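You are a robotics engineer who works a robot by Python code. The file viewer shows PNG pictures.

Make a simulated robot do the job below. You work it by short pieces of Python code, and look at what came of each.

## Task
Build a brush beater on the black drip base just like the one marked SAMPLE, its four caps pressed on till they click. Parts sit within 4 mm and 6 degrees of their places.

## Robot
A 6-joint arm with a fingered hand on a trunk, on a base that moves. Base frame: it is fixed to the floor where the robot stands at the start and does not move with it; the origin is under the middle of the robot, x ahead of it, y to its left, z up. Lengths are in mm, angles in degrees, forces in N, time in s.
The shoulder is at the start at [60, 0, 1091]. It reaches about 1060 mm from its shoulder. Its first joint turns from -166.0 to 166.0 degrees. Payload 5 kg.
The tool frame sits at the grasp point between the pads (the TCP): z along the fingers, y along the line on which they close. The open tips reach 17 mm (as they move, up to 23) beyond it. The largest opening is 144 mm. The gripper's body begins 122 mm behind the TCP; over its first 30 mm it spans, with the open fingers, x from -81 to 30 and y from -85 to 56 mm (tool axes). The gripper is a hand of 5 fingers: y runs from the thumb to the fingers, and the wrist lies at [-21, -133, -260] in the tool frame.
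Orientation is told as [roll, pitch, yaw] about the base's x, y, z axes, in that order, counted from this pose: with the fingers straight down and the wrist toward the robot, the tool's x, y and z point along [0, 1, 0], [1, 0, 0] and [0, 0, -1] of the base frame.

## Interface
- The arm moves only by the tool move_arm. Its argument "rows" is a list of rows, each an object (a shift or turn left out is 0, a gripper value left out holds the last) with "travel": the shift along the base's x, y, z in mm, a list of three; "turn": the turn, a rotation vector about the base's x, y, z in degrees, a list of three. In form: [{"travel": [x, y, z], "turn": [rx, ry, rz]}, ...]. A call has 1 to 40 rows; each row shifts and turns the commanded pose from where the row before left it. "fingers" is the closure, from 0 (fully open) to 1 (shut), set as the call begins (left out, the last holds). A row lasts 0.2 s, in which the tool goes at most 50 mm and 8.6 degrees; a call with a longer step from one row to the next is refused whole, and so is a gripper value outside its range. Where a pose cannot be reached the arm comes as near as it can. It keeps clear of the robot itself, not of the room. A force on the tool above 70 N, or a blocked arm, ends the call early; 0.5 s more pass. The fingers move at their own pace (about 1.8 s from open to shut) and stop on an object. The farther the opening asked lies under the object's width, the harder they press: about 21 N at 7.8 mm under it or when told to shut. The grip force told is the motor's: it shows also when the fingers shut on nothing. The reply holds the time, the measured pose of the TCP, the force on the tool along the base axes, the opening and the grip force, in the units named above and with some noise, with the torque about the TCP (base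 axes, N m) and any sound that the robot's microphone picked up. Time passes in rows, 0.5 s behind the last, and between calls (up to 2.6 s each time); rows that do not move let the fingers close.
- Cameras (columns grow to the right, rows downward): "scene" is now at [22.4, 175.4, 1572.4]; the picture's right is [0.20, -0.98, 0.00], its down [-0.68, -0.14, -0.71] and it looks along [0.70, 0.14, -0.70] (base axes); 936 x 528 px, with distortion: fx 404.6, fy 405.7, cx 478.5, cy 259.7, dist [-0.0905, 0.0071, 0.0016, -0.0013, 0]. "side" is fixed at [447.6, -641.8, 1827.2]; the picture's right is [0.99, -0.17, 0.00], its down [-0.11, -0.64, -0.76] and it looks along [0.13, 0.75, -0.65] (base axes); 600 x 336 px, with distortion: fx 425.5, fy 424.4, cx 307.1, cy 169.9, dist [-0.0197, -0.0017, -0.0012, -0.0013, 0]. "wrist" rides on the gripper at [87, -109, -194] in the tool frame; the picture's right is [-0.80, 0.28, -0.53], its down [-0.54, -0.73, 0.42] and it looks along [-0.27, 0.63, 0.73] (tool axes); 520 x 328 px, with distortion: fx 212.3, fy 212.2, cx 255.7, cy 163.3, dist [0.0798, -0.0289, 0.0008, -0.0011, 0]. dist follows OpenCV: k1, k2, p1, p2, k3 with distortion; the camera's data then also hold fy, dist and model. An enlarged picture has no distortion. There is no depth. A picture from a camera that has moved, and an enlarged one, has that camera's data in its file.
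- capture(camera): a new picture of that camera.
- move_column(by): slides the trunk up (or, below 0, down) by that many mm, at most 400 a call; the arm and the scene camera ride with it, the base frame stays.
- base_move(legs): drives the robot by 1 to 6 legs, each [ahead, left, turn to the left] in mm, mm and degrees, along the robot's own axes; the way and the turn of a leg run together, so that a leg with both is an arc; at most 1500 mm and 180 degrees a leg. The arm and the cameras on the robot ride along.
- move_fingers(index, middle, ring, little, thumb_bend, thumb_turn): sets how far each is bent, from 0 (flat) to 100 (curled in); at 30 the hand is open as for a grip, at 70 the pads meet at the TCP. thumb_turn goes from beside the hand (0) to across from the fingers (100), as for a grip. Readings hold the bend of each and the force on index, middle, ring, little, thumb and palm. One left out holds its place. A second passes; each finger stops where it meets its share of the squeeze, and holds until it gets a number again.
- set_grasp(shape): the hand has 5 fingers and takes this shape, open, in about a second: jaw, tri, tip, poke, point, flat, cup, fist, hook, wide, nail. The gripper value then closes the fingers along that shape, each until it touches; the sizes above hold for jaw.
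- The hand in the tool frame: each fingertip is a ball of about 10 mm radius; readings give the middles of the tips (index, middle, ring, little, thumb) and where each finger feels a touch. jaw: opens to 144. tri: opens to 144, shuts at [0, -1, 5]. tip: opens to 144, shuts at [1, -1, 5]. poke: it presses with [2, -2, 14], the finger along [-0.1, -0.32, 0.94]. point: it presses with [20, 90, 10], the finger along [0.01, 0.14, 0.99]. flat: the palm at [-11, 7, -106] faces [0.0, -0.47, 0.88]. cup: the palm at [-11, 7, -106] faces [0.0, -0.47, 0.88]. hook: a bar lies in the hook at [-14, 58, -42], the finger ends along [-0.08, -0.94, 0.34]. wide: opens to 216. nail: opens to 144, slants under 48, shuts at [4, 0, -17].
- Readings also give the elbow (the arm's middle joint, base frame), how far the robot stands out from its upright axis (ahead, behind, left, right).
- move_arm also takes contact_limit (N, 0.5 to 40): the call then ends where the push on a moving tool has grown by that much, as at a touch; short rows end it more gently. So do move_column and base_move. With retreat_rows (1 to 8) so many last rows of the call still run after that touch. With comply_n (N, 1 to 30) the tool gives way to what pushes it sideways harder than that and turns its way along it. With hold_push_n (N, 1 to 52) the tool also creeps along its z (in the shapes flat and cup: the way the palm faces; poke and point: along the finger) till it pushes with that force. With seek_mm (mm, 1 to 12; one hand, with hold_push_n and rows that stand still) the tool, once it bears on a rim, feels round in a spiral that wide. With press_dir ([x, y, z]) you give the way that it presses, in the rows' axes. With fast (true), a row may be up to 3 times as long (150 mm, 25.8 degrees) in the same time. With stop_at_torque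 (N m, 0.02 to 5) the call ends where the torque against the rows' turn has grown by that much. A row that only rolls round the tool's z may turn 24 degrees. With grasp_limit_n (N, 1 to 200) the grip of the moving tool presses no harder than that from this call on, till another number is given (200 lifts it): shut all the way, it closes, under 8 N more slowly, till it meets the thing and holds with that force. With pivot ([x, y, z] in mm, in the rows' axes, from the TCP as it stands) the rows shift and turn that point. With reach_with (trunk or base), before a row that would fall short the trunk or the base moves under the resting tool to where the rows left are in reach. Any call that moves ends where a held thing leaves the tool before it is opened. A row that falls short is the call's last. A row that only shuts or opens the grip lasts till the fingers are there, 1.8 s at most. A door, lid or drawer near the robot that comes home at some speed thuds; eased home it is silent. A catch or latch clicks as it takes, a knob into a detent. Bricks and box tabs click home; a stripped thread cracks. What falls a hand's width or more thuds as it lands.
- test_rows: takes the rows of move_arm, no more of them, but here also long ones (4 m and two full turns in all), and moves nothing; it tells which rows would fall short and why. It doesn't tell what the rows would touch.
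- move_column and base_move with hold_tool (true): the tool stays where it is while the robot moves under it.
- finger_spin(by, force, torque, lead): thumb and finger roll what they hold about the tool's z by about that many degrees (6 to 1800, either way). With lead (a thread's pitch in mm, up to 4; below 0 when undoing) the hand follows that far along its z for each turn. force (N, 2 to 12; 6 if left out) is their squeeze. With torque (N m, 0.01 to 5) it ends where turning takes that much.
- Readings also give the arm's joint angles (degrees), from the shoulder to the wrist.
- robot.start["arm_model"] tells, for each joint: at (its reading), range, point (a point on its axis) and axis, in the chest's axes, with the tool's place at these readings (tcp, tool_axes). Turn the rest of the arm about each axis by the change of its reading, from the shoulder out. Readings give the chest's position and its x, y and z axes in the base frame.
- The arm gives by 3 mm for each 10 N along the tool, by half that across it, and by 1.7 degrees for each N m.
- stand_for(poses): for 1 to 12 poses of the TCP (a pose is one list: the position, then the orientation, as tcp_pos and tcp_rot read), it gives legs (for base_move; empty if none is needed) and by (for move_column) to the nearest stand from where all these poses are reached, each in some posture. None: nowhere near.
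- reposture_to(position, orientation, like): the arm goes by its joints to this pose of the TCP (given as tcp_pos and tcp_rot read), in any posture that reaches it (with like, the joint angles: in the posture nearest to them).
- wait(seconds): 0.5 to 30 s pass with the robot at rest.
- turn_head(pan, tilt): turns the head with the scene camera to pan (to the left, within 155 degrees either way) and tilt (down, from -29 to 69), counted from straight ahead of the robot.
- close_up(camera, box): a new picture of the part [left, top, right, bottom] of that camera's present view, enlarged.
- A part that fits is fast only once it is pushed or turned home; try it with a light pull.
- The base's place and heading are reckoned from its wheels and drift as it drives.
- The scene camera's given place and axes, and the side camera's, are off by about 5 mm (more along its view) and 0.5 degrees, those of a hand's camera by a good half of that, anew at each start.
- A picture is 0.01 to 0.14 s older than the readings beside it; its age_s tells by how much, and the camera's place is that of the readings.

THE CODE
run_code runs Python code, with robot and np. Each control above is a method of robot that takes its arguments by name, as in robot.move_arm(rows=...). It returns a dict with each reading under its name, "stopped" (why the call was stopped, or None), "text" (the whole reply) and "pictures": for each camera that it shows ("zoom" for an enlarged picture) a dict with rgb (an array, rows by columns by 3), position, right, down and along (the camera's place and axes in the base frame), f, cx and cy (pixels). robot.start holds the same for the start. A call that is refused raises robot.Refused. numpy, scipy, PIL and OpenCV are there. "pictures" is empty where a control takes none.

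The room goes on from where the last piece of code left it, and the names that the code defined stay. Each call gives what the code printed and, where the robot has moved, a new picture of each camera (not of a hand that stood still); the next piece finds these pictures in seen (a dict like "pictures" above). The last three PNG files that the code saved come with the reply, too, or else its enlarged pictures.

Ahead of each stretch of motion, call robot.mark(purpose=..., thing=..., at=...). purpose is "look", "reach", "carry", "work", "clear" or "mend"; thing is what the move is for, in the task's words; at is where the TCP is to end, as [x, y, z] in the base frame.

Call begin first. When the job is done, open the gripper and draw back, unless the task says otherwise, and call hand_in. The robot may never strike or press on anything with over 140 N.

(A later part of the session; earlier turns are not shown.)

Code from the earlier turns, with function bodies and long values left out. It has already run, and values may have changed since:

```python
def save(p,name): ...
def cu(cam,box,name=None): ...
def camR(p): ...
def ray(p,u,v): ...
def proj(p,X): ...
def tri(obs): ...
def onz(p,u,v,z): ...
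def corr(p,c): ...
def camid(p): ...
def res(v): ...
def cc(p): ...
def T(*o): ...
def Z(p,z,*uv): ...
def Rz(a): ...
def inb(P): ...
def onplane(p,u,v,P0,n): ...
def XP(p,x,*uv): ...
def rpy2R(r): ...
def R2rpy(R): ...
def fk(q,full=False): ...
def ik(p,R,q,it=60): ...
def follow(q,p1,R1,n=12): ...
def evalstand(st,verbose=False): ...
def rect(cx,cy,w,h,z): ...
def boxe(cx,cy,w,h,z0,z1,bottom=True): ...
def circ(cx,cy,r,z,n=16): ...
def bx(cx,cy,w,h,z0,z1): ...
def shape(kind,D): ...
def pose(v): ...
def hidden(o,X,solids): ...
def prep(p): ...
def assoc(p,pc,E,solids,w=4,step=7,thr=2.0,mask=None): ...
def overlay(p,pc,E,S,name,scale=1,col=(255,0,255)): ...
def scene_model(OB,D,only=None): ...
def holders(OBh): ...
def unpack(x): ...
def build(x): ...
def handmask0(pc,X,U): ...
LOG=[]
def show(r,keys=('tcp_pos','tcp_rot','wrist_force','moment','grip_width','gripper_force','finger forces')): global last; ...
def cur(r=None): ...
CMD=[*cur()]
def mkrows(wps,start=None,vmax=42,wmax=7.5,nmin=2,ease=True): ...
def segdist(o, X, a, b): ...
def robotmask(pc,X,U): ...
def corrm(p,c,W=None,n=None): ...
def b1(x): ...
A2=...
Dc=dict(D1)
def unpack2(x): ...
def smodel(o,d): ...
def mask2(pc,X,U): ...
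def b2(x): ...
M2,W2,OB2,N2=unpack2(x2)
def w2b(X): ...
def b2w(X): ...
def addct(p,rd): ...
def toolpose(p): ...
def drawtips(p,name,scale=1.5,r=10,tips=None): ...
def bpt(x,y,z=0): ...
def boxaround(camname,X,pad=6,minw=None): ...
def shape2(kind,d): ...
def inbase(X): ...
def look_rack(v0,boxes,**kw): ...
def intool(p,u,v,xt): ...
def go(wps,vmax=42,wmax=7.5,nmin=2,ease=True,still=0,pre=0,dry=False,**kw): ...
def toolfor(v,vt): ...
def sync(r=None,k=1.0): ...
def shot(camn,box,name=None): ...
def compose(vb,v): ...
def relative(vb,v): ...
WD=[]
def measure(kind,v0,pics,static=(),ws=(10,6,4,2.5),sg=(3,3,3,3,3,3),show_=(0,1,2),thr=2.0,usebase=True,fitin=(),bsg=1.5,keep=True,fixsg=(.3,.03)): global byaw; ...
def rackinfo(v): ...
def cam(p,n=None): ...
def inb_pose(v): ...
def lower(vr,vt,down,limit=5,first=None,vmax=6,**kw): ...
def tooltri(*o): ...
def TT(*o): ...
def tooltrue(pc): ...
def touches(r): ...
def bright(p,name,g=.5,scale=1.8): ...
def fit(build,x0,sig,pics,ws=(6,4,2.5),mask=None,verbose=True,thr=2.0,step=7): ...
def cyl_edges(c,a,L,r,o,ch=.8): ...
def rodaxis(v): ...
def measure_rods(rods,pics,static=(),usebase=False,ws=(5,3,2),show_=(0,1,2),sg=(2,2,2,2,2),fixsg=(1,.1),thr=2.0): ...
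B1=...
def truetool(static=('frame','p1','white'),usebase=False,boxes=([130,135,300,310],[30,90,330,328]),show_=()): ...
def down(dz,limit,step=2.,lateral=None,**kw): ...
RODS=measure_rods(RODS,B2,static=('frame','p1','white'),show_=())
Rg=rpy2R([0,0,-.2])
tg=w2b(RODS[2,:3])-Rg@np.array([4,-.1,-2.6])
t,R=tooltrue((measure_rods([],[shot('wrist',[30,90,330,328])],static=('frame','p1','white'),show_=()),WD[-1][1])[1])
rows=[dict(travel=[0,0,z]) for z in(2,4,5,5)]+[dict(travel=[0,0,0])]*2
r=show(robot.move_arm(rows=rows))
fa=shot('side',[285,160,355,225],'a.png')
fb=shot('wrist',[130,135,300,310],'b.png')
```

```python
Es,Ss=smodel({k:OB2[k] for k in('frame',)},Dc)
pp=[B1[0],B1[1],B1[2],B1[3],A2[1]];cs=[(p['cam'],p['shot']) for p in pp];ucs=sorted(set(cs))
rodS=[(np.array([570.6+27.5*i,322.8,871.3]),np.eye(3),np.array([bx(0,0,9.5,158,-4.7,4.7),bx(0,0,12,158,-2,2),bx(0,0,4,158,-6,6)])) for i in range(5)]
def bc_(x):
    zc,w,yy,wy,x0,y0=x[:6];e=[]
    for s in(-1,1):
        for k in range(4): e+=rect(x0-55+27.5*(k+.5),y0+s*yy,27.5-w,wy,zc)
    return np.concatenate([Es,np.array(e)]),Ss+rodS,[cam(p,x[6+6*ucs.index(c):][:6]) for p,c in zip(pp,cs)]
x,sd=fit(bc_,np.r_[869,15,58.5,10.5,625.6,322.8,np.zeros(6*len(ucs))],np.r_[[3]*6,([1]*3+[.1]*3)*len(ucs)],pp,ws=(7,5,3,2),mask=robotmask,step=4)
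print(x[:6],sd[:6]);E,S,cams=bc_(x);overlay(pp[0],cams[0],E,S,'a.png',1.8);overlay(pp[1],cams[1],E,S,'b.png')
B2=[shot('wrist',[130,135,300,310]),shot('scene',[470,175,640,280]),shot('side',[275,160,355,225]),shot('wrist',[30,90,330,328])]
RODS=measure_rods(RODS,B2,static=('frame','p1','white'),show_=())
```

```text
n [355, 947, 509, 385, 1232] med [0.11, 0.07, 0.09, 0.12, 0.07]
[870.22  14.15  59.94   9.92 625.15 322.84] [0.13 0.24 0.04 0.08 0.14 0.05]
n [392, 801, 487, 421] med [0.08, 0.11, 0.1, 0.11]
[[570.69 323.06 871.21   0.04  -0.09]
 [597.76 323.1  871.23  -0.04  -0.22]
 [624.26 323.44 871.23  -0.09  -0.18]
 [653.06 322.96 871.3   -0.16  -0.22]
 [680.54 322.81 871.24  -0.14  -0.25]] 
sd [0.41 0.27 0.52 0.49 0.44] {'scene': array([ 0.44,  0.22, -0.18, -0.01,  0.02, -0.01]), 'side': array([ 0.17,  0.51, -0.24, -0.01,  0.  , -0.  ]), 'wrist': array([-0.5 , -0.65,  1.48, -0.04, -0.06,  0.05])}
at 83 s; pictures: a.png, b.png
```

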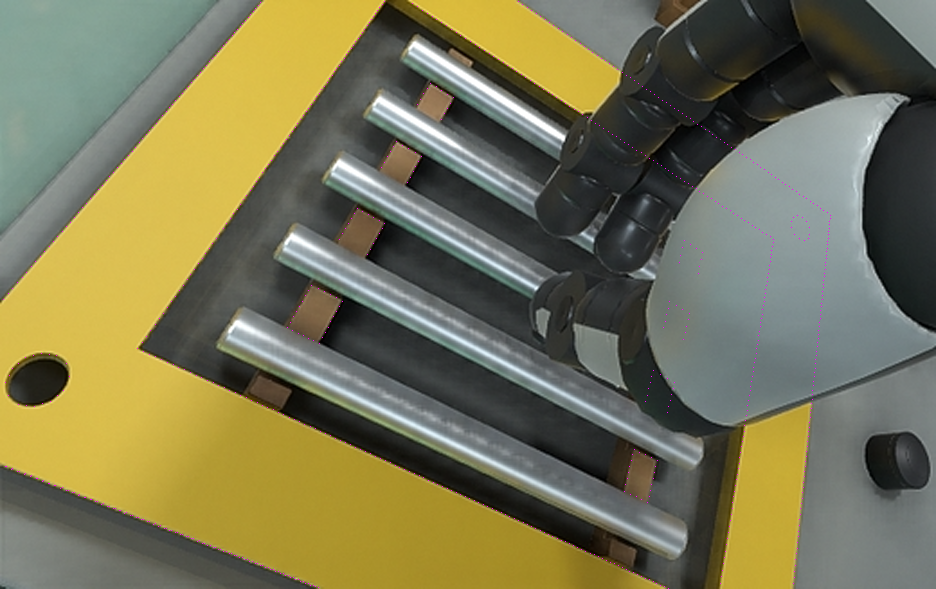

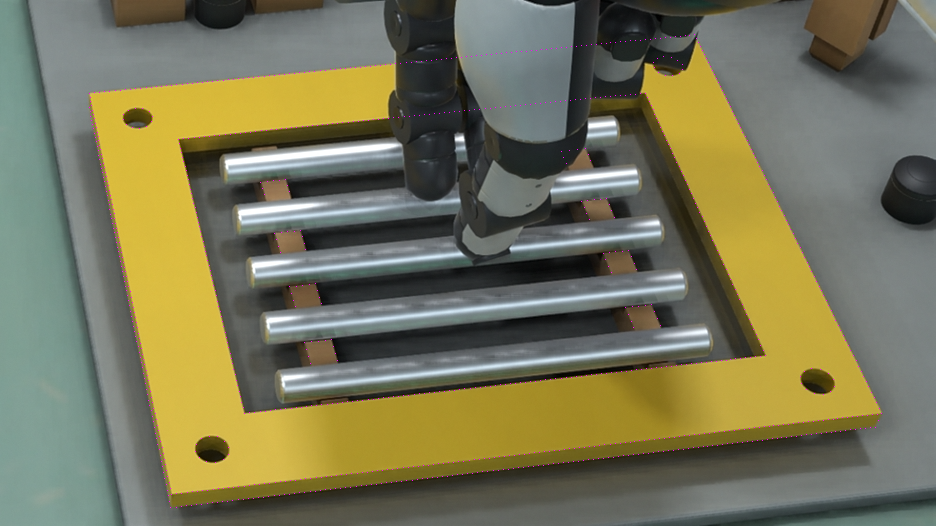

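```python
sync();robot.mark(purpose='mend',thing='rod beside the middle rod',at=[615,320,905])
r=go([(CMD[0]+[-3,0,14],None),(w2b([611,320,905]),[0,-5,0])],vmax=15,fingers=0.9)
r=show(robot.set_grasp(shape='poke'));print(r['fingertips'],r['bend'])
t,R=truetool()
fa=shot('side',[280,160,345,200]);fb=shot('wrist',[195,140,315,270]);fc=shot('scene',[515,175,605,245])
bright(fa,'a.png',.5,1.56);bright(fb,'b.png',.45);bright(fc,'c.png',.45,1)
```

```text
t 84.1 stop: None tcp_pos=[618.1, 319.8, 907.2] tcp_rot=[0.0, -4.9, 0.1] wrist_force=[0.3, 0.4, -0.1] moment=[-0.02, -0.02, -0.02] grip_width=14.3 gripper_force=0.0 finger forces=[0.0, 0.0, 0.0, 0.0, 0.0, 0.0]
   >> ["joints allow a turn about the tool's z of: [0.0, 0.0]"]
   cmd [616.09 319.52 905.09] [ 0. -5.  0.] err [0.83 0.15 1.68] [0.1  0.07 0.14] rows 5
t 85.7 stop: None tcp_pos=[617.8, 319.6, 907.4] tcp_rot=[0.0, -4.8, 0.0] wrist_force=[0.6, -0.5, 0.3] moment=[-0.02, -0.02, 0.0] grip_width=0.1 gripper_force=0.0 finger forces=[0.1, 0.1, 0.0, 0.0, 0.0, 0.1]
[[1.3, 12.3, 8.3], [-13.3, -6.0, -58.9], [-36.4, -9.8, -72.5], [-53.5, -11.0, -81.0], [56.1, 52.4, -42.3]] [63.0, 90.0, 93.0, 93.0, 0.0, 10.0]
n [196, 236] med [0.11, 0.11]
[] 
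sd  {'wrist': array([-0.67,  0.55, -0.51, -0.04, -0.05,  0.02])}
true tool (world) [610.86 320.5  906.4 ] [ 0.03 -5.01 -0.02]  cmd (world) [611.25 320.05 905.5 ]
at 86 s; pictures: scene, wrist, side, a.png, b.png, c.png
```

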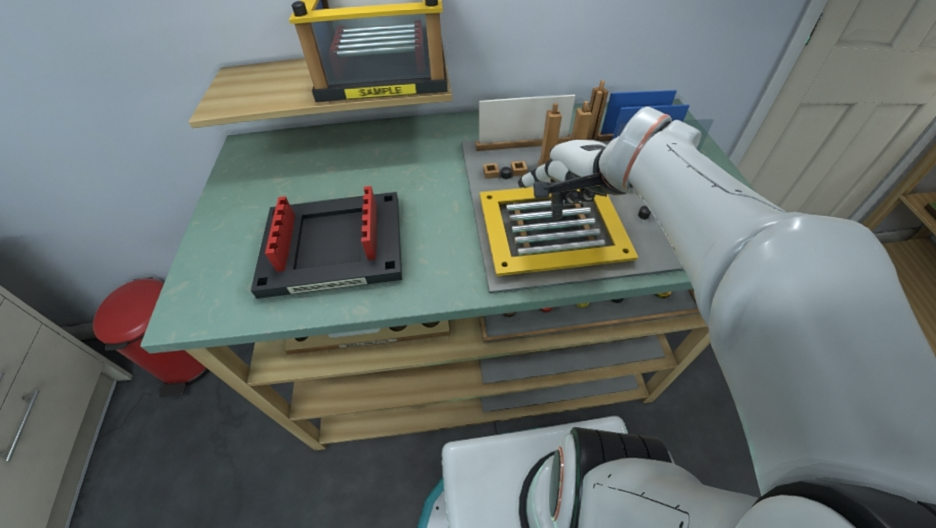

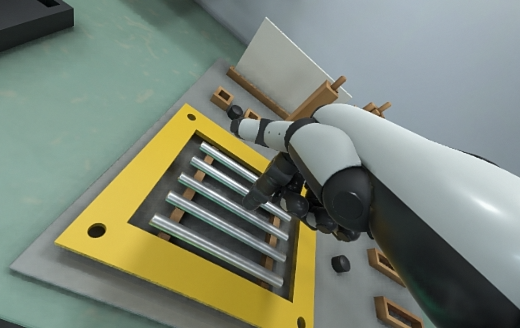

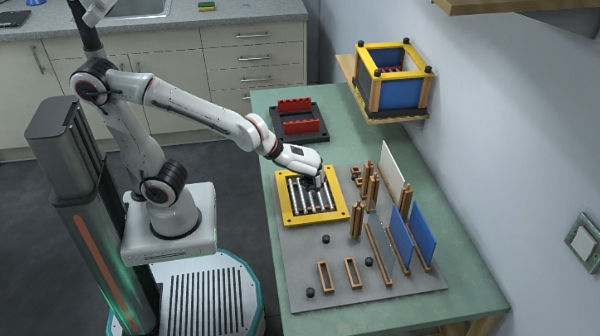

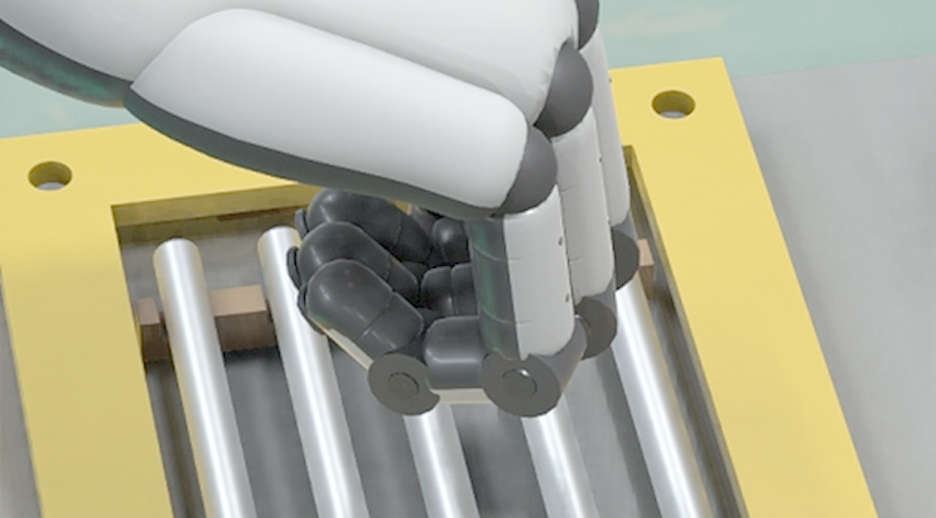

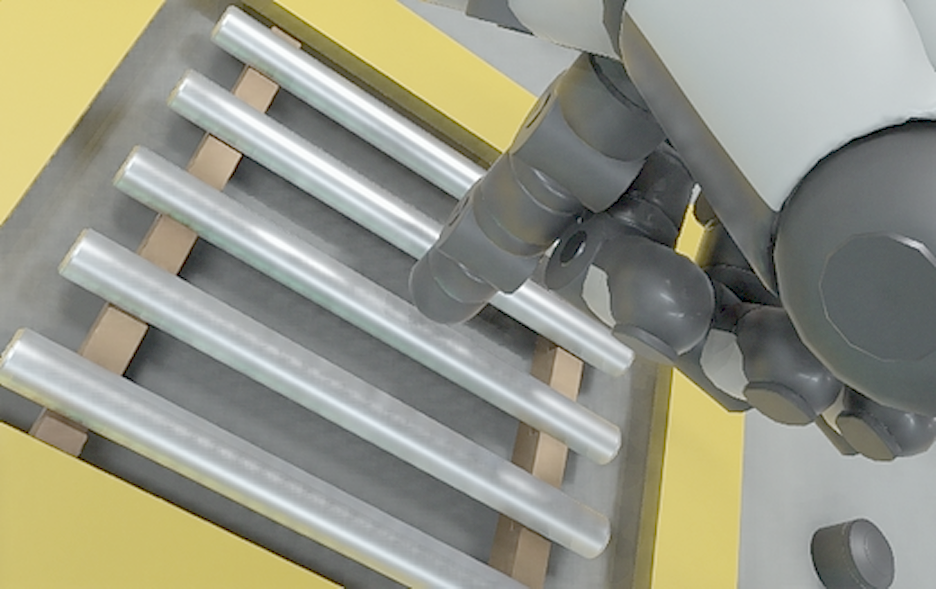

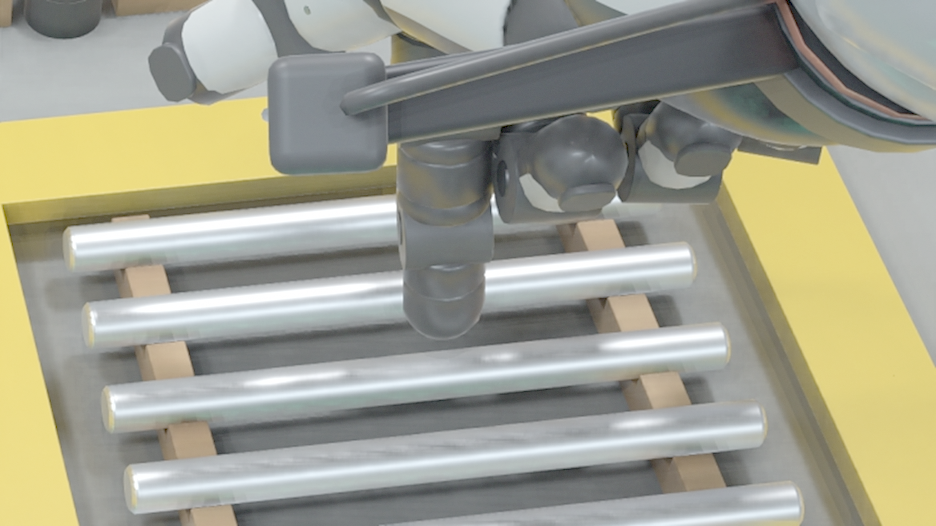

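```python
tip=np.array([1.3,12.3,8.3]);Rg=rpy2R([0,-5,-.2])
rc=RODS[2,:3].copy()
tg=w2b(rc+[13.6,0,5.2])-Rg@tip
robot.mark(purpose='reach',thing='middle rod',at=tg.tolist())
r=go([(tg+[0,0,11],Rg)],vmax=10);print(r['fingertips'])
t,R=truetool();tip=np.array(r['fingertips'][0]);print('tip - rod',t+R@tip-rc)
tg=w2b(rc+[13.6,0,5.2])-Rg@tip
r=down(10,3,step=1.5,lateral=(tg+[0,0,8],Rg));print(r['fingertips'])
t,R=truetool();print('tip - rod',t+R@np.array(r['fingertips'][0])-rc)
fb=shot('wrist',[195,140,315,270]);bright(fb,'b.png',.45)
```

```text
t 86.7 stop: None tcp_pos=[629.9, 320.3, 895.0] tcp_rot=[0.1, -5.1, -0.3] wrist_force=[-0.1, -0.6, 0.6] moment=[0.03, -0.06, -0.01] grip_width=0.1 gripper_force=0.0 finger forces=[0.1, 0.0, 0.0, 0.0, 0.0, 0.1]
   >> ["joints allow a turn about the tool's z of: [0.0, 0.0]"]
   cmd [629.97 321.71 894.71] [ 0.  -5.  -0.2] err [-0.57 -1.81 -0.54] [ 0.05 -0.14 -0.07] rows 2
[[6.6, -18.7, -3.2], [-11.9, -5.2, -67.6], [-36.5, -9.7, -78.0], [-52.3, -12.6, -87.7], [24.9, 15.1, -54.6]]
n [181, 246] med [0.13, 0.1]
[] 
sd  {'wrist': array([ 0.71,  0.22,  0.57, -0.04,  0.04,  0.03])}
true tool (world) [624.46 321.65 893.8 ] [-0.03 -5.13 -0.21]  cmd (world) [624.71 321.65 894.46]
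tip - rod [-18.69   4.88  24.09]
t 90.3 stop: stopped in row 12: the force on the tool changed by as much as was asked; the commanded pose now lies on the row's line, as far along as the tool got tcp_pos=[662.2, 315.2, 875.7] tcp_rot=[0.2, -4.8, -0.3] wrist_force=[-5.8, -0.1, 4.6] moment=[0.04, 0.05, 0.1] grip_width=0.1 gripper_force=0.1 finger forces=[9.6, 0.0, 0.0, 0.0, 0.1, 0.0]
   >> ['touch: [[9.5, -10.6, -0.4], -, -, -, -]', "joints allow a turn about the tool's z of: [0.0, 0.0]", "stopped in row 12: the force on the tool changed by as much as was asked; the commanded pose now lies on the row's line, as far along as the tool got"]
   now [661.84 316.3  875.6 ] err [ 0.22 -1.07  0.  ]
[[7.2, -17.5, -3.7], [-12.6, -4.9, -67.2], [-36.5, -9.7, -78.0], [-52.3, -12.6, -87.7], [23.9, 14.0, -54.8]]
n [132, 199] med [0.1, 0.06]
[] 
sd  {'wrist': array([ 0.2 ,  0.01,  0.09, -0.02,  0.03, -0.01])}
true tool (world) [656.79 317.19 875.54] [ 0.09 -4.89 -0.24]  cmd (world) [656.74 316.78 875.51]
tip - rod [14.81  1.01  6.52]
at 91 s; pictures: scene, wrist, side, b.png
```

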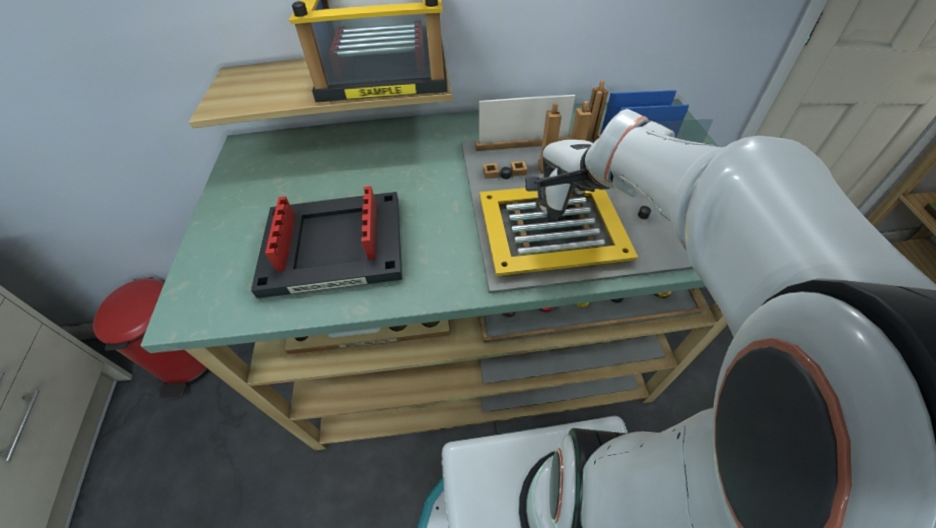

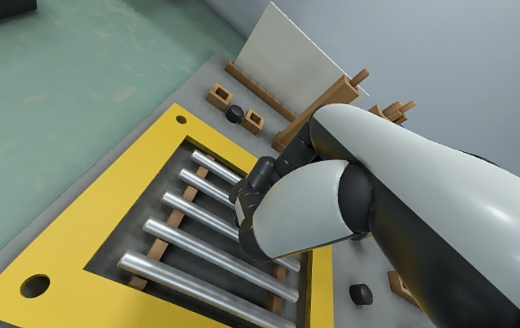

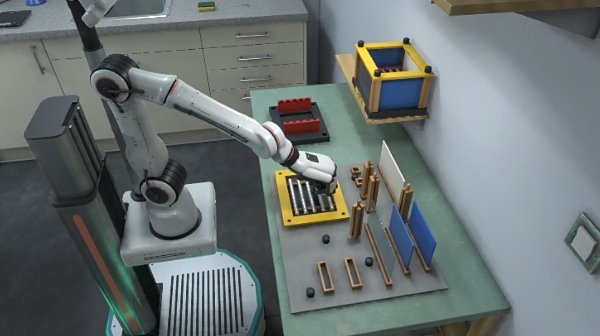

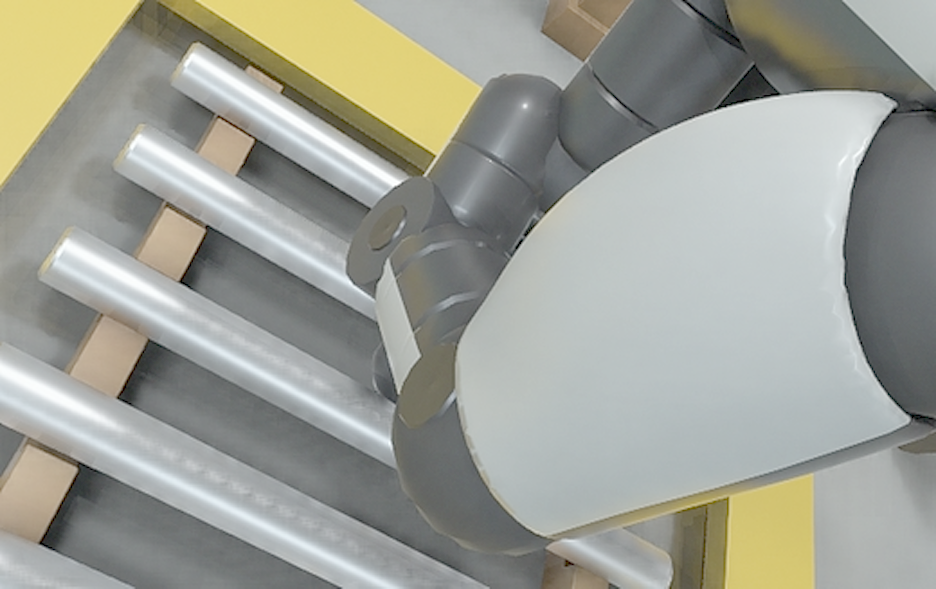

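```python
def rollpath(th0,pre=1.5,flat=9.7,rb=14.5,sgn=-1):
    P=[]
    for b in(10,20,30,40,50,60,70,80):
        c=np.array([5.9-6*np.cos(np.radians(10+b)),-1.04+6*np.sin(np.radians(10+b))]);th=np.radians(th0+6/rb*b)
        P.append(c+(rb-pre)*np.array([-np.cos(th),np.sin(th)]))
    for d in np.linspace(0,flat,6)[1:]:
        th2=th+d/rb;P.append(c+[d,0]+(rb-pre)*np.array([-np.cos(th2),np.sin(th2)]))
    P=np.array(P);return np.c_[sgn*P[:,0],0*P[:,0],P[:,1]]
tipf=np.array([6.6,-18.7,-3.2]);now=t+R@tipf-rc;P=rollpath(23)+[0,now[1],0];print(now,P[[0,3,7,-1]])
d=np.diff(np.vstack([now,P]),axis=0)
robot.mark(purpose='work',thing='middle rod',at=(CMD[0]+d.sum(0)).tolist())
r=show(robot.move_arm(rows=[dict(travel=v.tolist()) for v in d[:8]]));CMD[0]=CMD[0]+d[:8].sum(0);print(r['fingertips'])
B2=[shot('wrist',[100,135,300,310]),shot('scene',[470,175,640,280]),shot('side',[275,160,355,225]),shot('wrist',[30,90,330,328])]
bright(B2[0],'a.png',.7);bright(B2[1],'b.png',.7,1);bright(B2[2],'c.png',.7,1.56)
```

```text
[13.65  0.42  5.92] [[ 11.31   0.42   6.94]
 [  7.98   0.42  11.83]
 [  1.35   0.42  15.75]
 [-16.6    0.42  17.92]]
t 92.7 stop: None tcp_pos=[649.0, 314.6, 884.0] tcp_rot=[0.2, -4.8, -0.3] wrist_force=[-4.1, 0.2, 0.7] moment=[0.03, 0.02, 0.04] grip_width=0.1 gripper_force=0.1 finger forces=[4.0, 0.0, 0.0, 0.0, 0.1, 0.0]
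   >> ['touch: [[8.2, 3.4, 10.9], -, -, -, -]', "joints allow a turn about the tool's z of: [0.0, 0.0]"]
[[3.3, -3.7, 2.2], [-11.7, -5.6, -67.4], [-36.5, -9.7, -78.0], [-52.3, -12.6, -87.7], [24.1, 14.7, -54.9]]
at 93 s; pictures: scene, wrist, side, a.png, b.png, c.png
```

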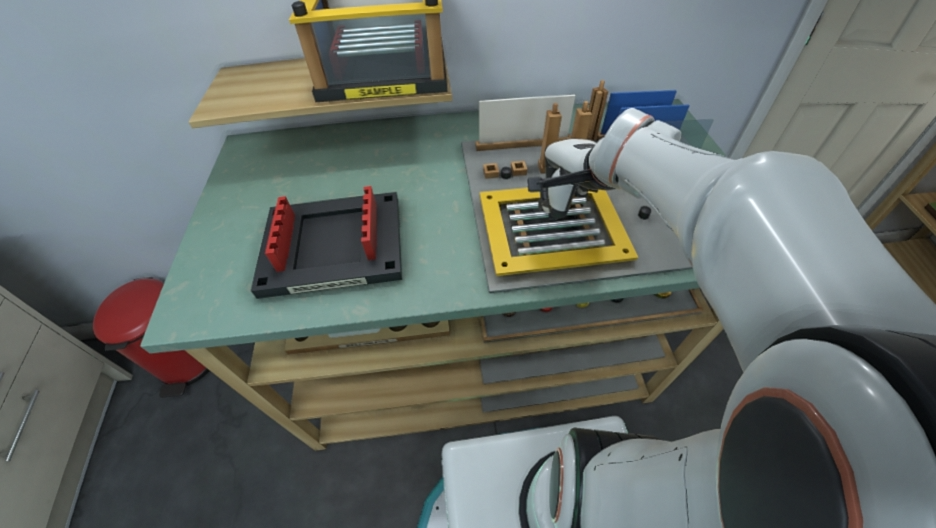

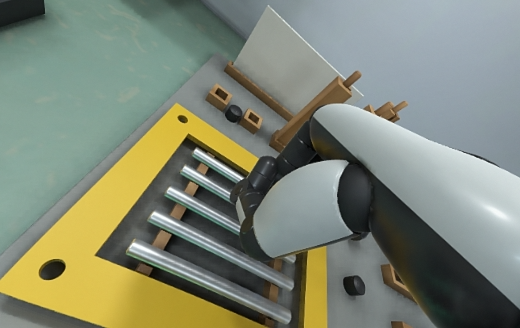

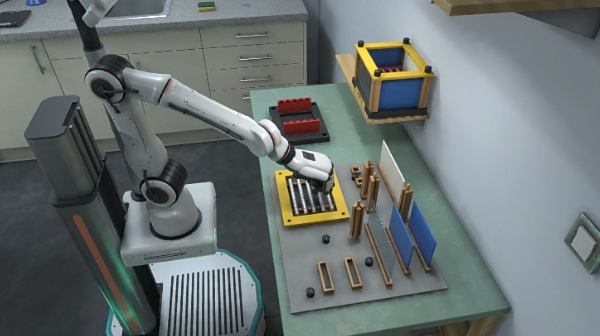

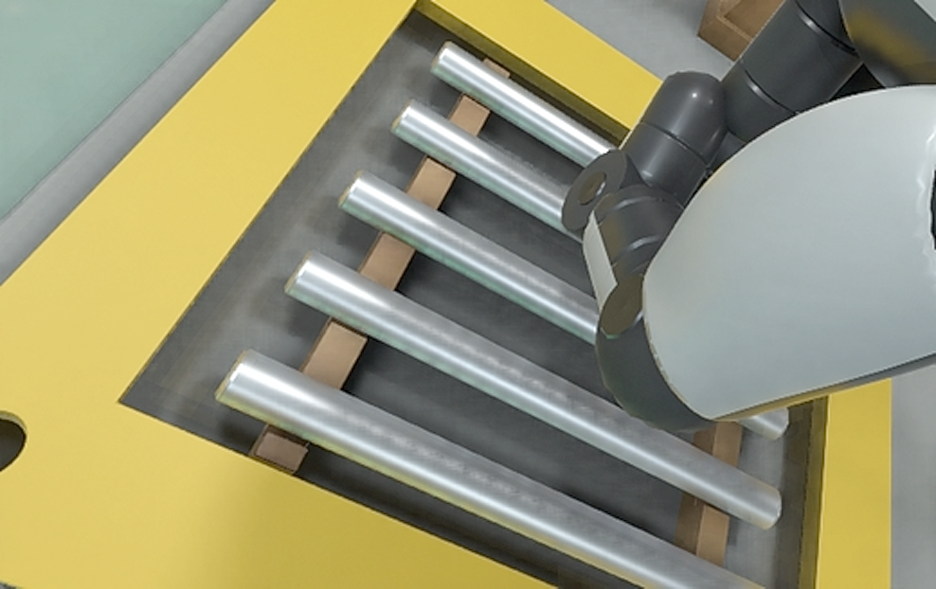

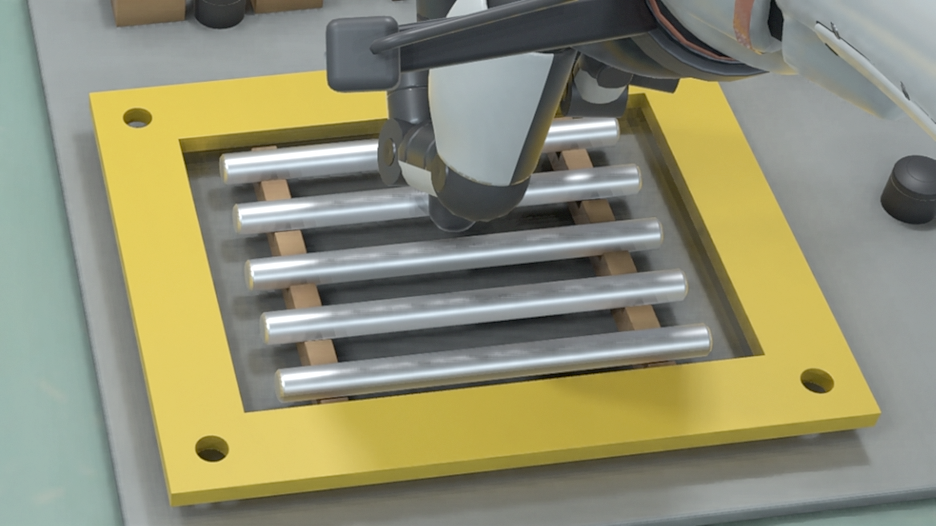

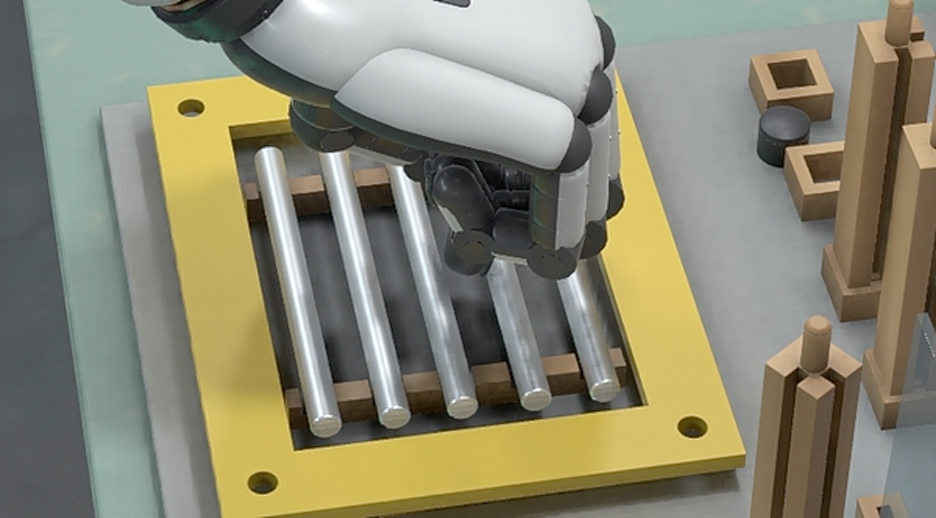

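```python
sync();robot.mark(purpose='mend',thing='middle rod',at=(CMD[0]+[-18,0,18]).tolist())
r=go([(CMD[0]+[-4,1,12],None)],nmin=2,ease=False,grasp_limit_n=200)
tip=np.array([1.3,12.3,8.3]);tg=w2b(rc+[13.6,0,5.2])-Rg@tip
r=go([(tg+[0,0,14],Rg)],vmax=10,fingers=0.0,still=2);print(r['fingertips'])
t,R=truetool();tip=np.array(r['fingertips'][0]);print('tip - rod',t+R@tip-rc)
```

```text
t 93.7 stop: None tcp_pos=[645.8, 317.4, 896.1] tcp_rot=[0.2, -4.9, -0.3] wrist_force=[0.3, -0.3, 0.1] moment=[-0.02, -0.01, 0.0] grip_width=0.1 gripper_force=0.1 finger forces=[0.0, 0.0, 0.1, 0.1, 0.0, 0.0]
   >> ["joints allow a turn about the tool's z of: [0.0, 0.0]"]
   cmd [644.8  316.57 896.2 ] [ 0.13 -4.83 -0.29] err [1.09 0.59 0.05] [ 0.   -0.14 -0.01] rows 2
t 95.0 stop: None tcp_pos=[631.0, 321.8, 898.3] tcp_rot=[0.2, -4.9, -0.3] wrist_force=[0.5, 0.7, 0.6] moment=[-0.04, -0.01, -0.01] grip_width=0.1 gripper_force=0.1 finger forces=[0.1, 0.1, 0.0, 0.0, 0.1, 0.0]
   >> ['mean force: [-0.32, 0.61, 0.05]', "joints allow a turn about the tool's z of: [0.0, 0.0]"]
   cmd [629.97 321.71 897.71] [ 0.  -5.  -0.2] err [ 1.3  -0.03  0.41] [ 0.12  0.1  -0.08] rows 4
[[6.1, -17.4, -3.4], [-12.1, -4.4, -67.5], [-36.5, -9.7, -78.0], [-52.3, -12.6, -87.7], [24.9, 11.0, -54.9]]
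n [178, 243] med [0.11, 0.11]
[] 
sd  {'wrist': array([-0.74, -0.16, -0.08, -0.07, -0.1 , -0.03])}
true tool (world) [625.97 323.1  898.09] [-0.02 -5.   -0.32]  cmd (world) [625.27 322.18 897.75]
tip - rod [-15.89   5.85  28.73]
at 95 s; pictures: scene, wrist, side, 305_zoom.png, 306_zoom.png
```

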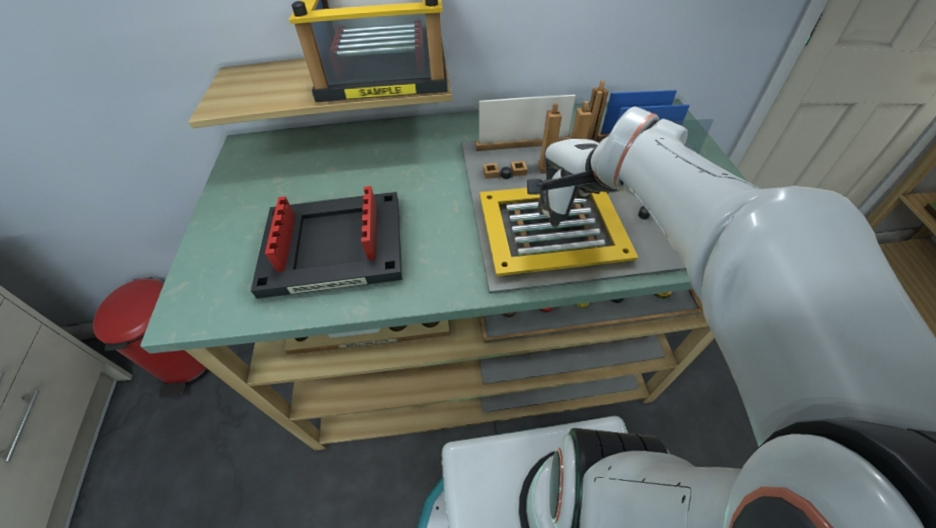

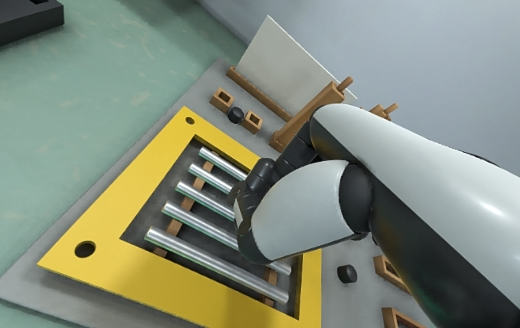

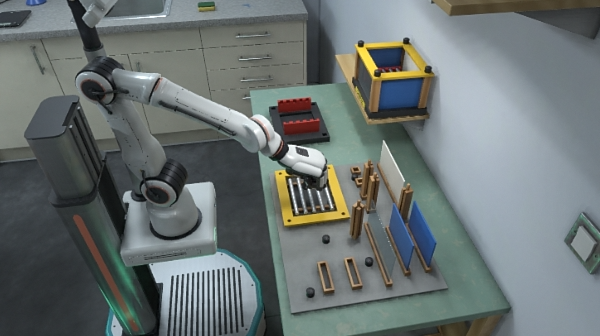

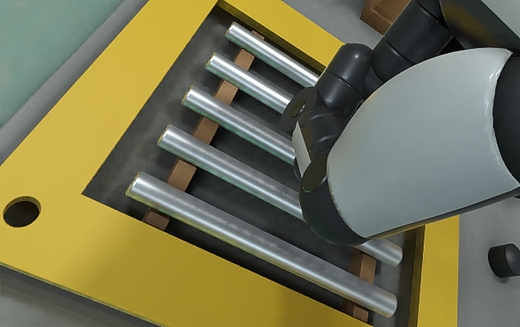

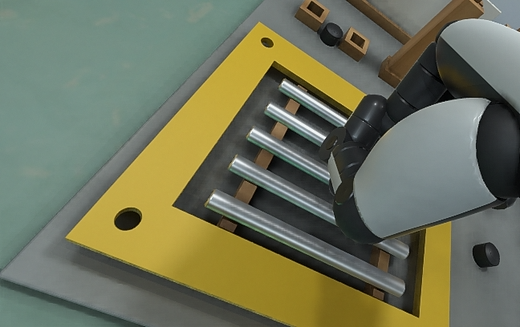

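```python
tipf=np.array([6.3,-18,-3.3]);tg=w2b(rc+[13.0,0,6.5])-Rg@tipf
robot.mark(purpose='reach',thing='middle rod',at=tg.tolist())
r=go([(tg+[0,0,13],Rg)],vmax=14)
t,R=truetool();print('tip - rod',t+R@tipf-rc,r['fingertips'][0])
r=down(8.5,2.5,step=1.2,lateral=(tg+[0,0,7],Rg));print(r['fingertips'])
t,R=truetool();print('tip - rod',t+R@tipf-rc)
```

```text
t 96.5 stop: None tcp_pos=[661.8, 315.0, 888.2] tcp_rot=[0.2, -4.8, -0.3] wrist_force=[-0.2, 0.3, -0.2] moment=[0.03, -0.01, -0.01] grip_width=0.1 gripper_force=0.1 finger forces=[0.1, 0.0, 0.0, 0.0, 0.1, 0.0]
   >> ["joints allow a turn about the tool's z of: [0.0, 0.0]"]
   cmd [660.55 316.6  889.1 ] [ 0.  -5.  -0.2] err [ 1.01 -1.19 -0.31] [ 0.14  0.12 -0.08] rows 5
n [141, 205] med [0.08, 0.09]
[] 
sd  {'wrist': array([-0.54, -0.72, -0.34, -0.07,  0.01, -0.02])}
true tool (world) [655.62 316.84 889.03] [ 0.01 -4.94 -0.3 ]  cmd (world) [655.76 316.72 888.92]
tip - rod [13.18 -0.21 19.54] [6.1, -17.4, -3.4]
t 99.1 stop: stopped in row 9: the force on the tool changed by as much as was asked; the commanded pose now lies on the row's line, as far along as the tool got tcp_pos=[657.4, 316.4, 877.4] tcp_rot=[0.1, -4.7, 0.3] wrist_force=[-7.0, -0.3, 4.1] moment=[0.04, 0.04, 0.1] grip_width=0.1 gripper_force=0.1 finger forces=[9.6, 0.1, 0.0, 0.0, 0.1, 0.0]
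   >> ['touch: [[10.4, -6.0, 1.8], -, -, -, -]', "joints allow a turn about the tool's z of: [0.0, 0.0]", "stopped in row 9: the force on the tool changed by as much as was asked; the commanded pose now lies on the row's line, as far along as the tool got"]
   now [660.55 316.6  877.45] err [-3.13 -0.37  0.  ]
[[6.5, -13.6, -2.3], [-12.1, -4.4, -67.5], [-36.5, -9.7, -78.0], [-52.3, -12.6, -87.7], [24.1, 11.9, -54.7]]
n [131, 202] med [0.08, 0.07]
[] 
sd  {'wrist': array([ 0.52, -0.01, -0.36, -0.09,  0.02, -0.04])}
true tool (world) [652.75 317.66 877.16] [ 0.12 -4.81  0.34]  cmd (world) [655.46 317.08 877.36]
tip - rod [10.24  0.4   7.73]
at 99 s; pictures: scene, wrist, side, 313_zoom.png, 316_zoom.png, 317_zoom.png
```

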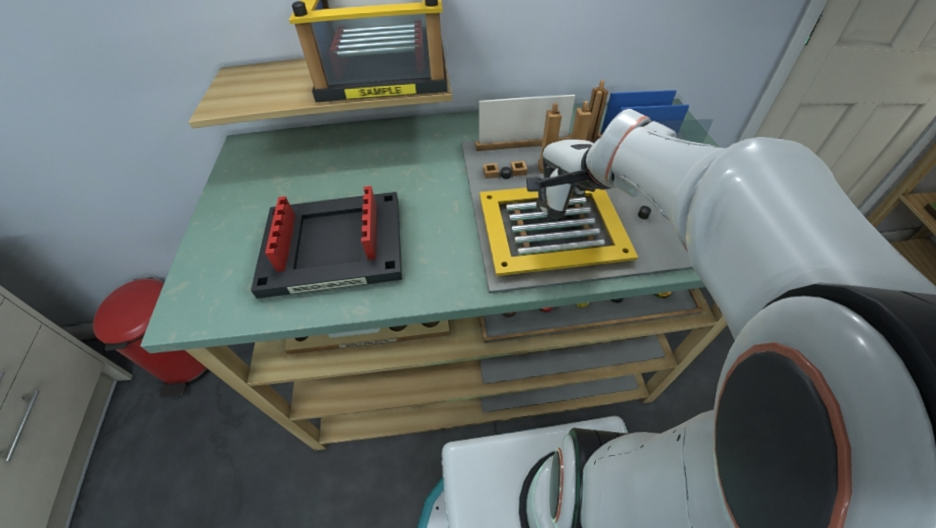

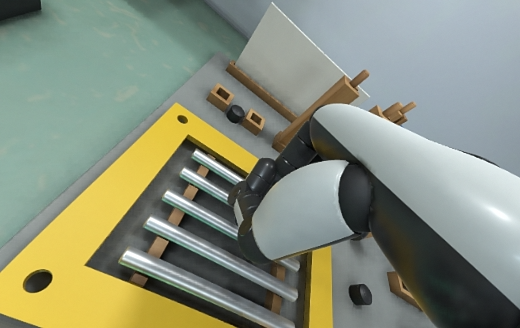

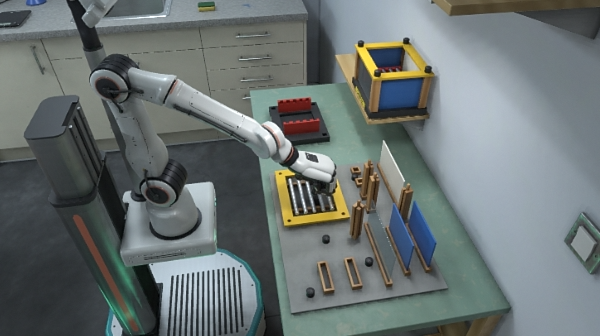

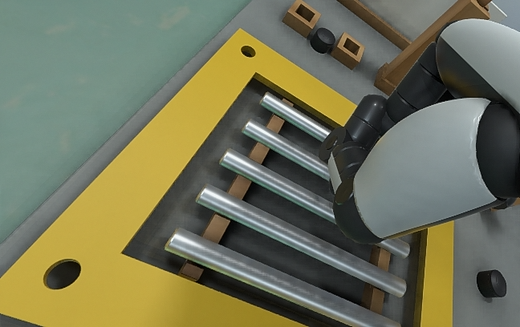

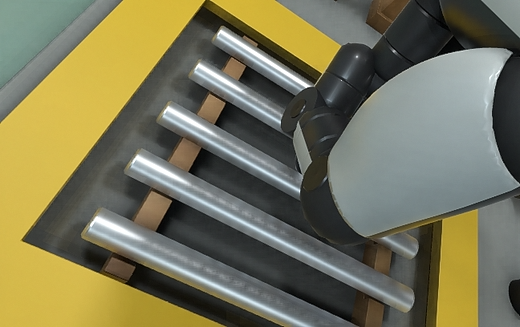

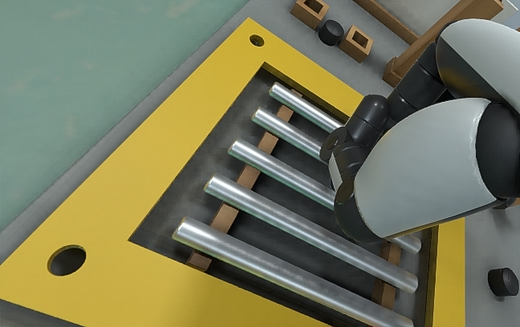

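```python
print([ (q['bend'][0],q['fingertips'][0]) for q in LOG[-7:]])
b=last['bend'][0]
r=show(robot.move_fingers(index=b+1));print(r['fingertips'],r['bend'])
t,R=truetool();print('tip - rod',t+R@np.array(r['fingertips'][0])-rc)
```

```text
[(75.0, [6.6, -18.7, -3.2]), (75.0, [7.2, -17.5, -3.7]), (71.0, [3.3, -3.7, 2.2]), (75.0, [6.2, -14.8, -2.2]), (75.0, [6.1, -17.4, -3.4]), (75.0, [6.1, -17.4, -3.4]), (74.0, [6.5, -13.6, -2.3])]
t 100.6 stop: None tcp_pos=[660.8, 315.9, 876.7] tcp_rot=[0.1, -4.9, 0.0] wrist_force=[0.1, -0.4, -0.4] moment=[0.02, -0.01, 0.02] grip_width=40.5 gripper_force=0.1 finger forces=[0.1, 0.1, 0.0, 0.1, 0.1, 0.0]
   >> ['mean force: [0.85, 0.51, 2.26]']
[[4.0, -34.9, -17.0], [-12.1, -4.4, -67.5], [-36.5, -9.7, -78.0], [-52.3, -12.6, -87.7], [22.7, 3.2, -53.1]] [81.0, 93.0, 95.0, 96.0, 100.0, 86.0]
n [134, 202] med [0.08, 0.07]
[] 
sd  {'wrist': array([-0.15,  0.18, -0.03,  0.07, -0.01,  0.1 ])}
true tool (world) [654.67 317.21 875.89] [ 0.05 -4.8   0.22]  cmd (world) [652.75 317.66 877.16]
tip - rod [-5.8  -2.39 18.68]
at 101 s; pictures: scene, wrist, side, 320_zoom.png, 321_zoom.png
```

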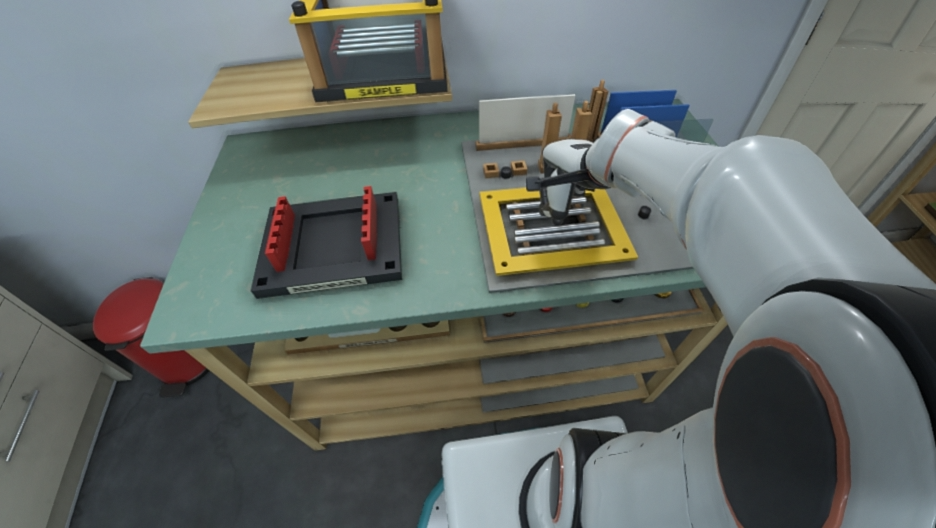

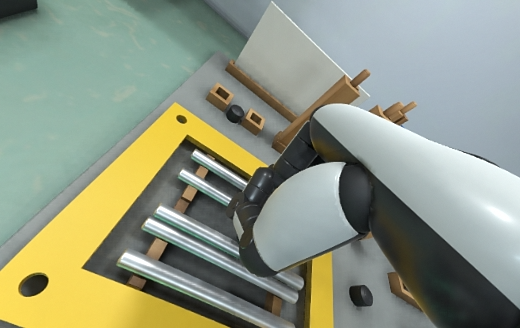

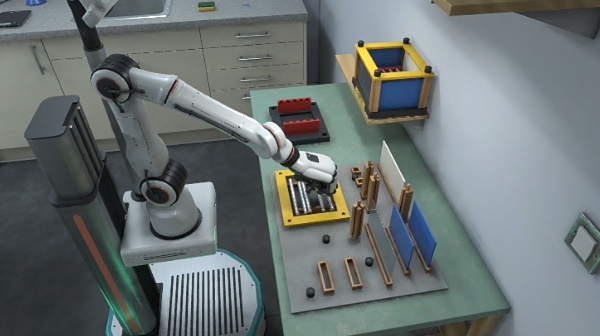

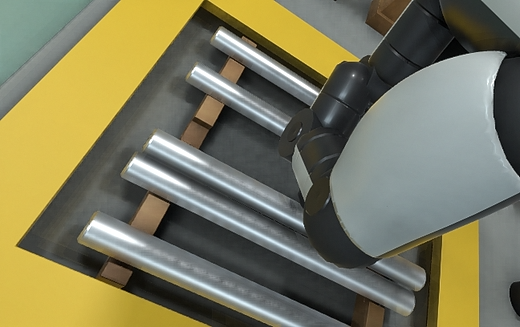

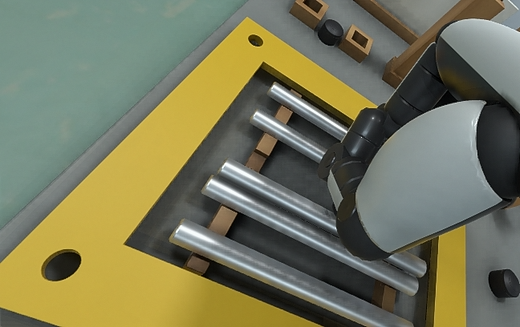

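```python
Rg=rpy2R([0,-13,-.2]);rc=RODS[3,:3].copy();TI=np.array([1.5,15.0,5.9])
tg=w2b(rc+[12.6,0,7.5])-Rg@TI;print(tg)
robot.mark(purpose='reach',thing='fourth rod',at=tg.tolist())
r=go([(CMD[0]+[0,0,15],None),(tg+[0,0,40],Rg)],vmax=20,wmax=4);print(r['joint angles'])
r=show(robot.set_grasp(shape='tip'))
r=show(robot.move_arm(rows=[dict(travel=[0,0,0])],fingers=0.925));print(r['fingertips'])
r=go([(tg+[0,0,13],Rg)],vmax=14);print(r['fingertips'],r['joint angles'])
B2=[shot('wrist',[100,135,300,310]),shot('scene',[470,175,640,280]),shot('side',[275,160,355,225]),shot('wrist',[30,90,330,328])]
RODS[2]=[608.7,323,876.2,0,0]
RODS=measure_rods(RODS,B2,static=('frame','p1','white'),show_=(0,1,2))
t,R=tooltrue(WD[-1][1]);CMD[:]=[w2b(t),R];print([t+R@np.array(r['fingertips'][i])-RODS[3,:3] for i in(0,4)])
```

```text
[654.8  321.04 881.26]
t 102.0 stop: None tcp_pos=[655.2, 321.6, 921.5] tcp_rot=[-0.1, -13.5, -0.3] wrist_force=[0.3, -0.6, 1.3] moment=[-0.02, 0.01, 0.01] grip_width=40.2 gripper_force=0.1 finger forces=[0.0, 0.0, 0.0, 0.1, 0.0, 0.0]
   >> ["joints allow a turn about the tool's z of: [0.0, 0.0]"]
   cmd [654.8  321.04 921.26] [  0.  -13.   -0.2] err [-0.07 -0.64  0.47] [-0.14 -0.48 -0.08] rows 5
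[16.4, -22.2, 0.0, 137.5, 33.6, 22.4, -53.5]
t 102.9 stop: None tcp_pos=[655.1, 320.0, 920.9] tcp_rot=[0.0, -13.3, -0.3] wrist_force=[-0.1, 0.8, -0.9] moment=[-0.05, 0.09, 0.03] grip_width=135.9 gripper_force=0.1 finger forces=[0.1, 0.0, 0.1, 0.0, 0.0, 0.0]
t 105.8 stop: None tcp_pos=[655.1, 320.0, 921.0] tcp_rot=[0.0, -13.4, -0.3] wrist_force=[0.1, -0.8, -0.3] moment=[0.02, -0.01, 0.02] grip_width=11.8 gripper_force=0.0 finger forces=[0.0, 0.0, 0.0, 0.0, 0.0, 0.0]
   >> ['mean force: [-0.01, -0.21, 0.1]', "joints allow a turn about the tool's z of: [0.0, 0.0]"]
[[1.7, 15.5, 6.9], [-12.7, -5.5, -65.3], [-34.8, -10.4, -77.2], [-52.3, -12.6, -87.7], [-0.2, -17.3, 4.1]]
t 106.7 stop: None tcp_pos=[655.1, 320.4, 893.4] tcp_rot=[0.0, -13.3, -0.3] wrist_force=[-0.6, -0.8, -0.7] moment=[0.03, -0.08, 0.02] grip_width=11.9 gripper_force=0.0 finger forces=[0.0, 0.1, 0.0, 0.0, 0.0, 0.0]
   >> ["joints allow a turn about the tool's z of: [0.0, 0.0]"]
   cmd [654.8  321.04 894.26] [  0.  -13.   -0.2] err [ 0.15 -0.91 -1.3 ] [-0.01 -0.26 -0.04] rows 2
[[1.7, 15.5, 6.9], [-12.7, -5.5, -65.3], [-35.6, -10.4, -79.2], [-50.5, -11.7, -87.9], [-0.2, -17.3, 4.1]] [16.4, -20.0, 0.0, 140.0, 44.4, 18.7, -62.9]
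n [414, 707, 520, 388] med [0.08, 0.11, 0.12, 0.1]
[[570.75 323.   871.3   -0.16  -0.23]
 [597.88 322.95 870.83  -0.15  -0.27]
 [608.91 321.42 876.03  -0.13  -0.11]
 [652.46 322.49 871.14  -0.45  -0.46]
 [680.81 322.72 871.13  -0.37  -0.41]] 
sd [0.33 0.23 0.46 0.42 0.38] {'scene': array([-0.24, -0.15, -0.29, -0.03,  0.02,  0.03]), 'side': array([ 0.05,  0.5 , -0.28, -0.01, -0.  ,  0.03]), 'wrist': array([-0.95,  0.01,  0.91, -0.05, -0.06, -0.05])}
[array([13.09,  0.7 , 19.28]), array([-19.48,  -1.07,  14.47])]
at 107 s; pictures: scene, wrist, side, a.png, b.png, c.png
```

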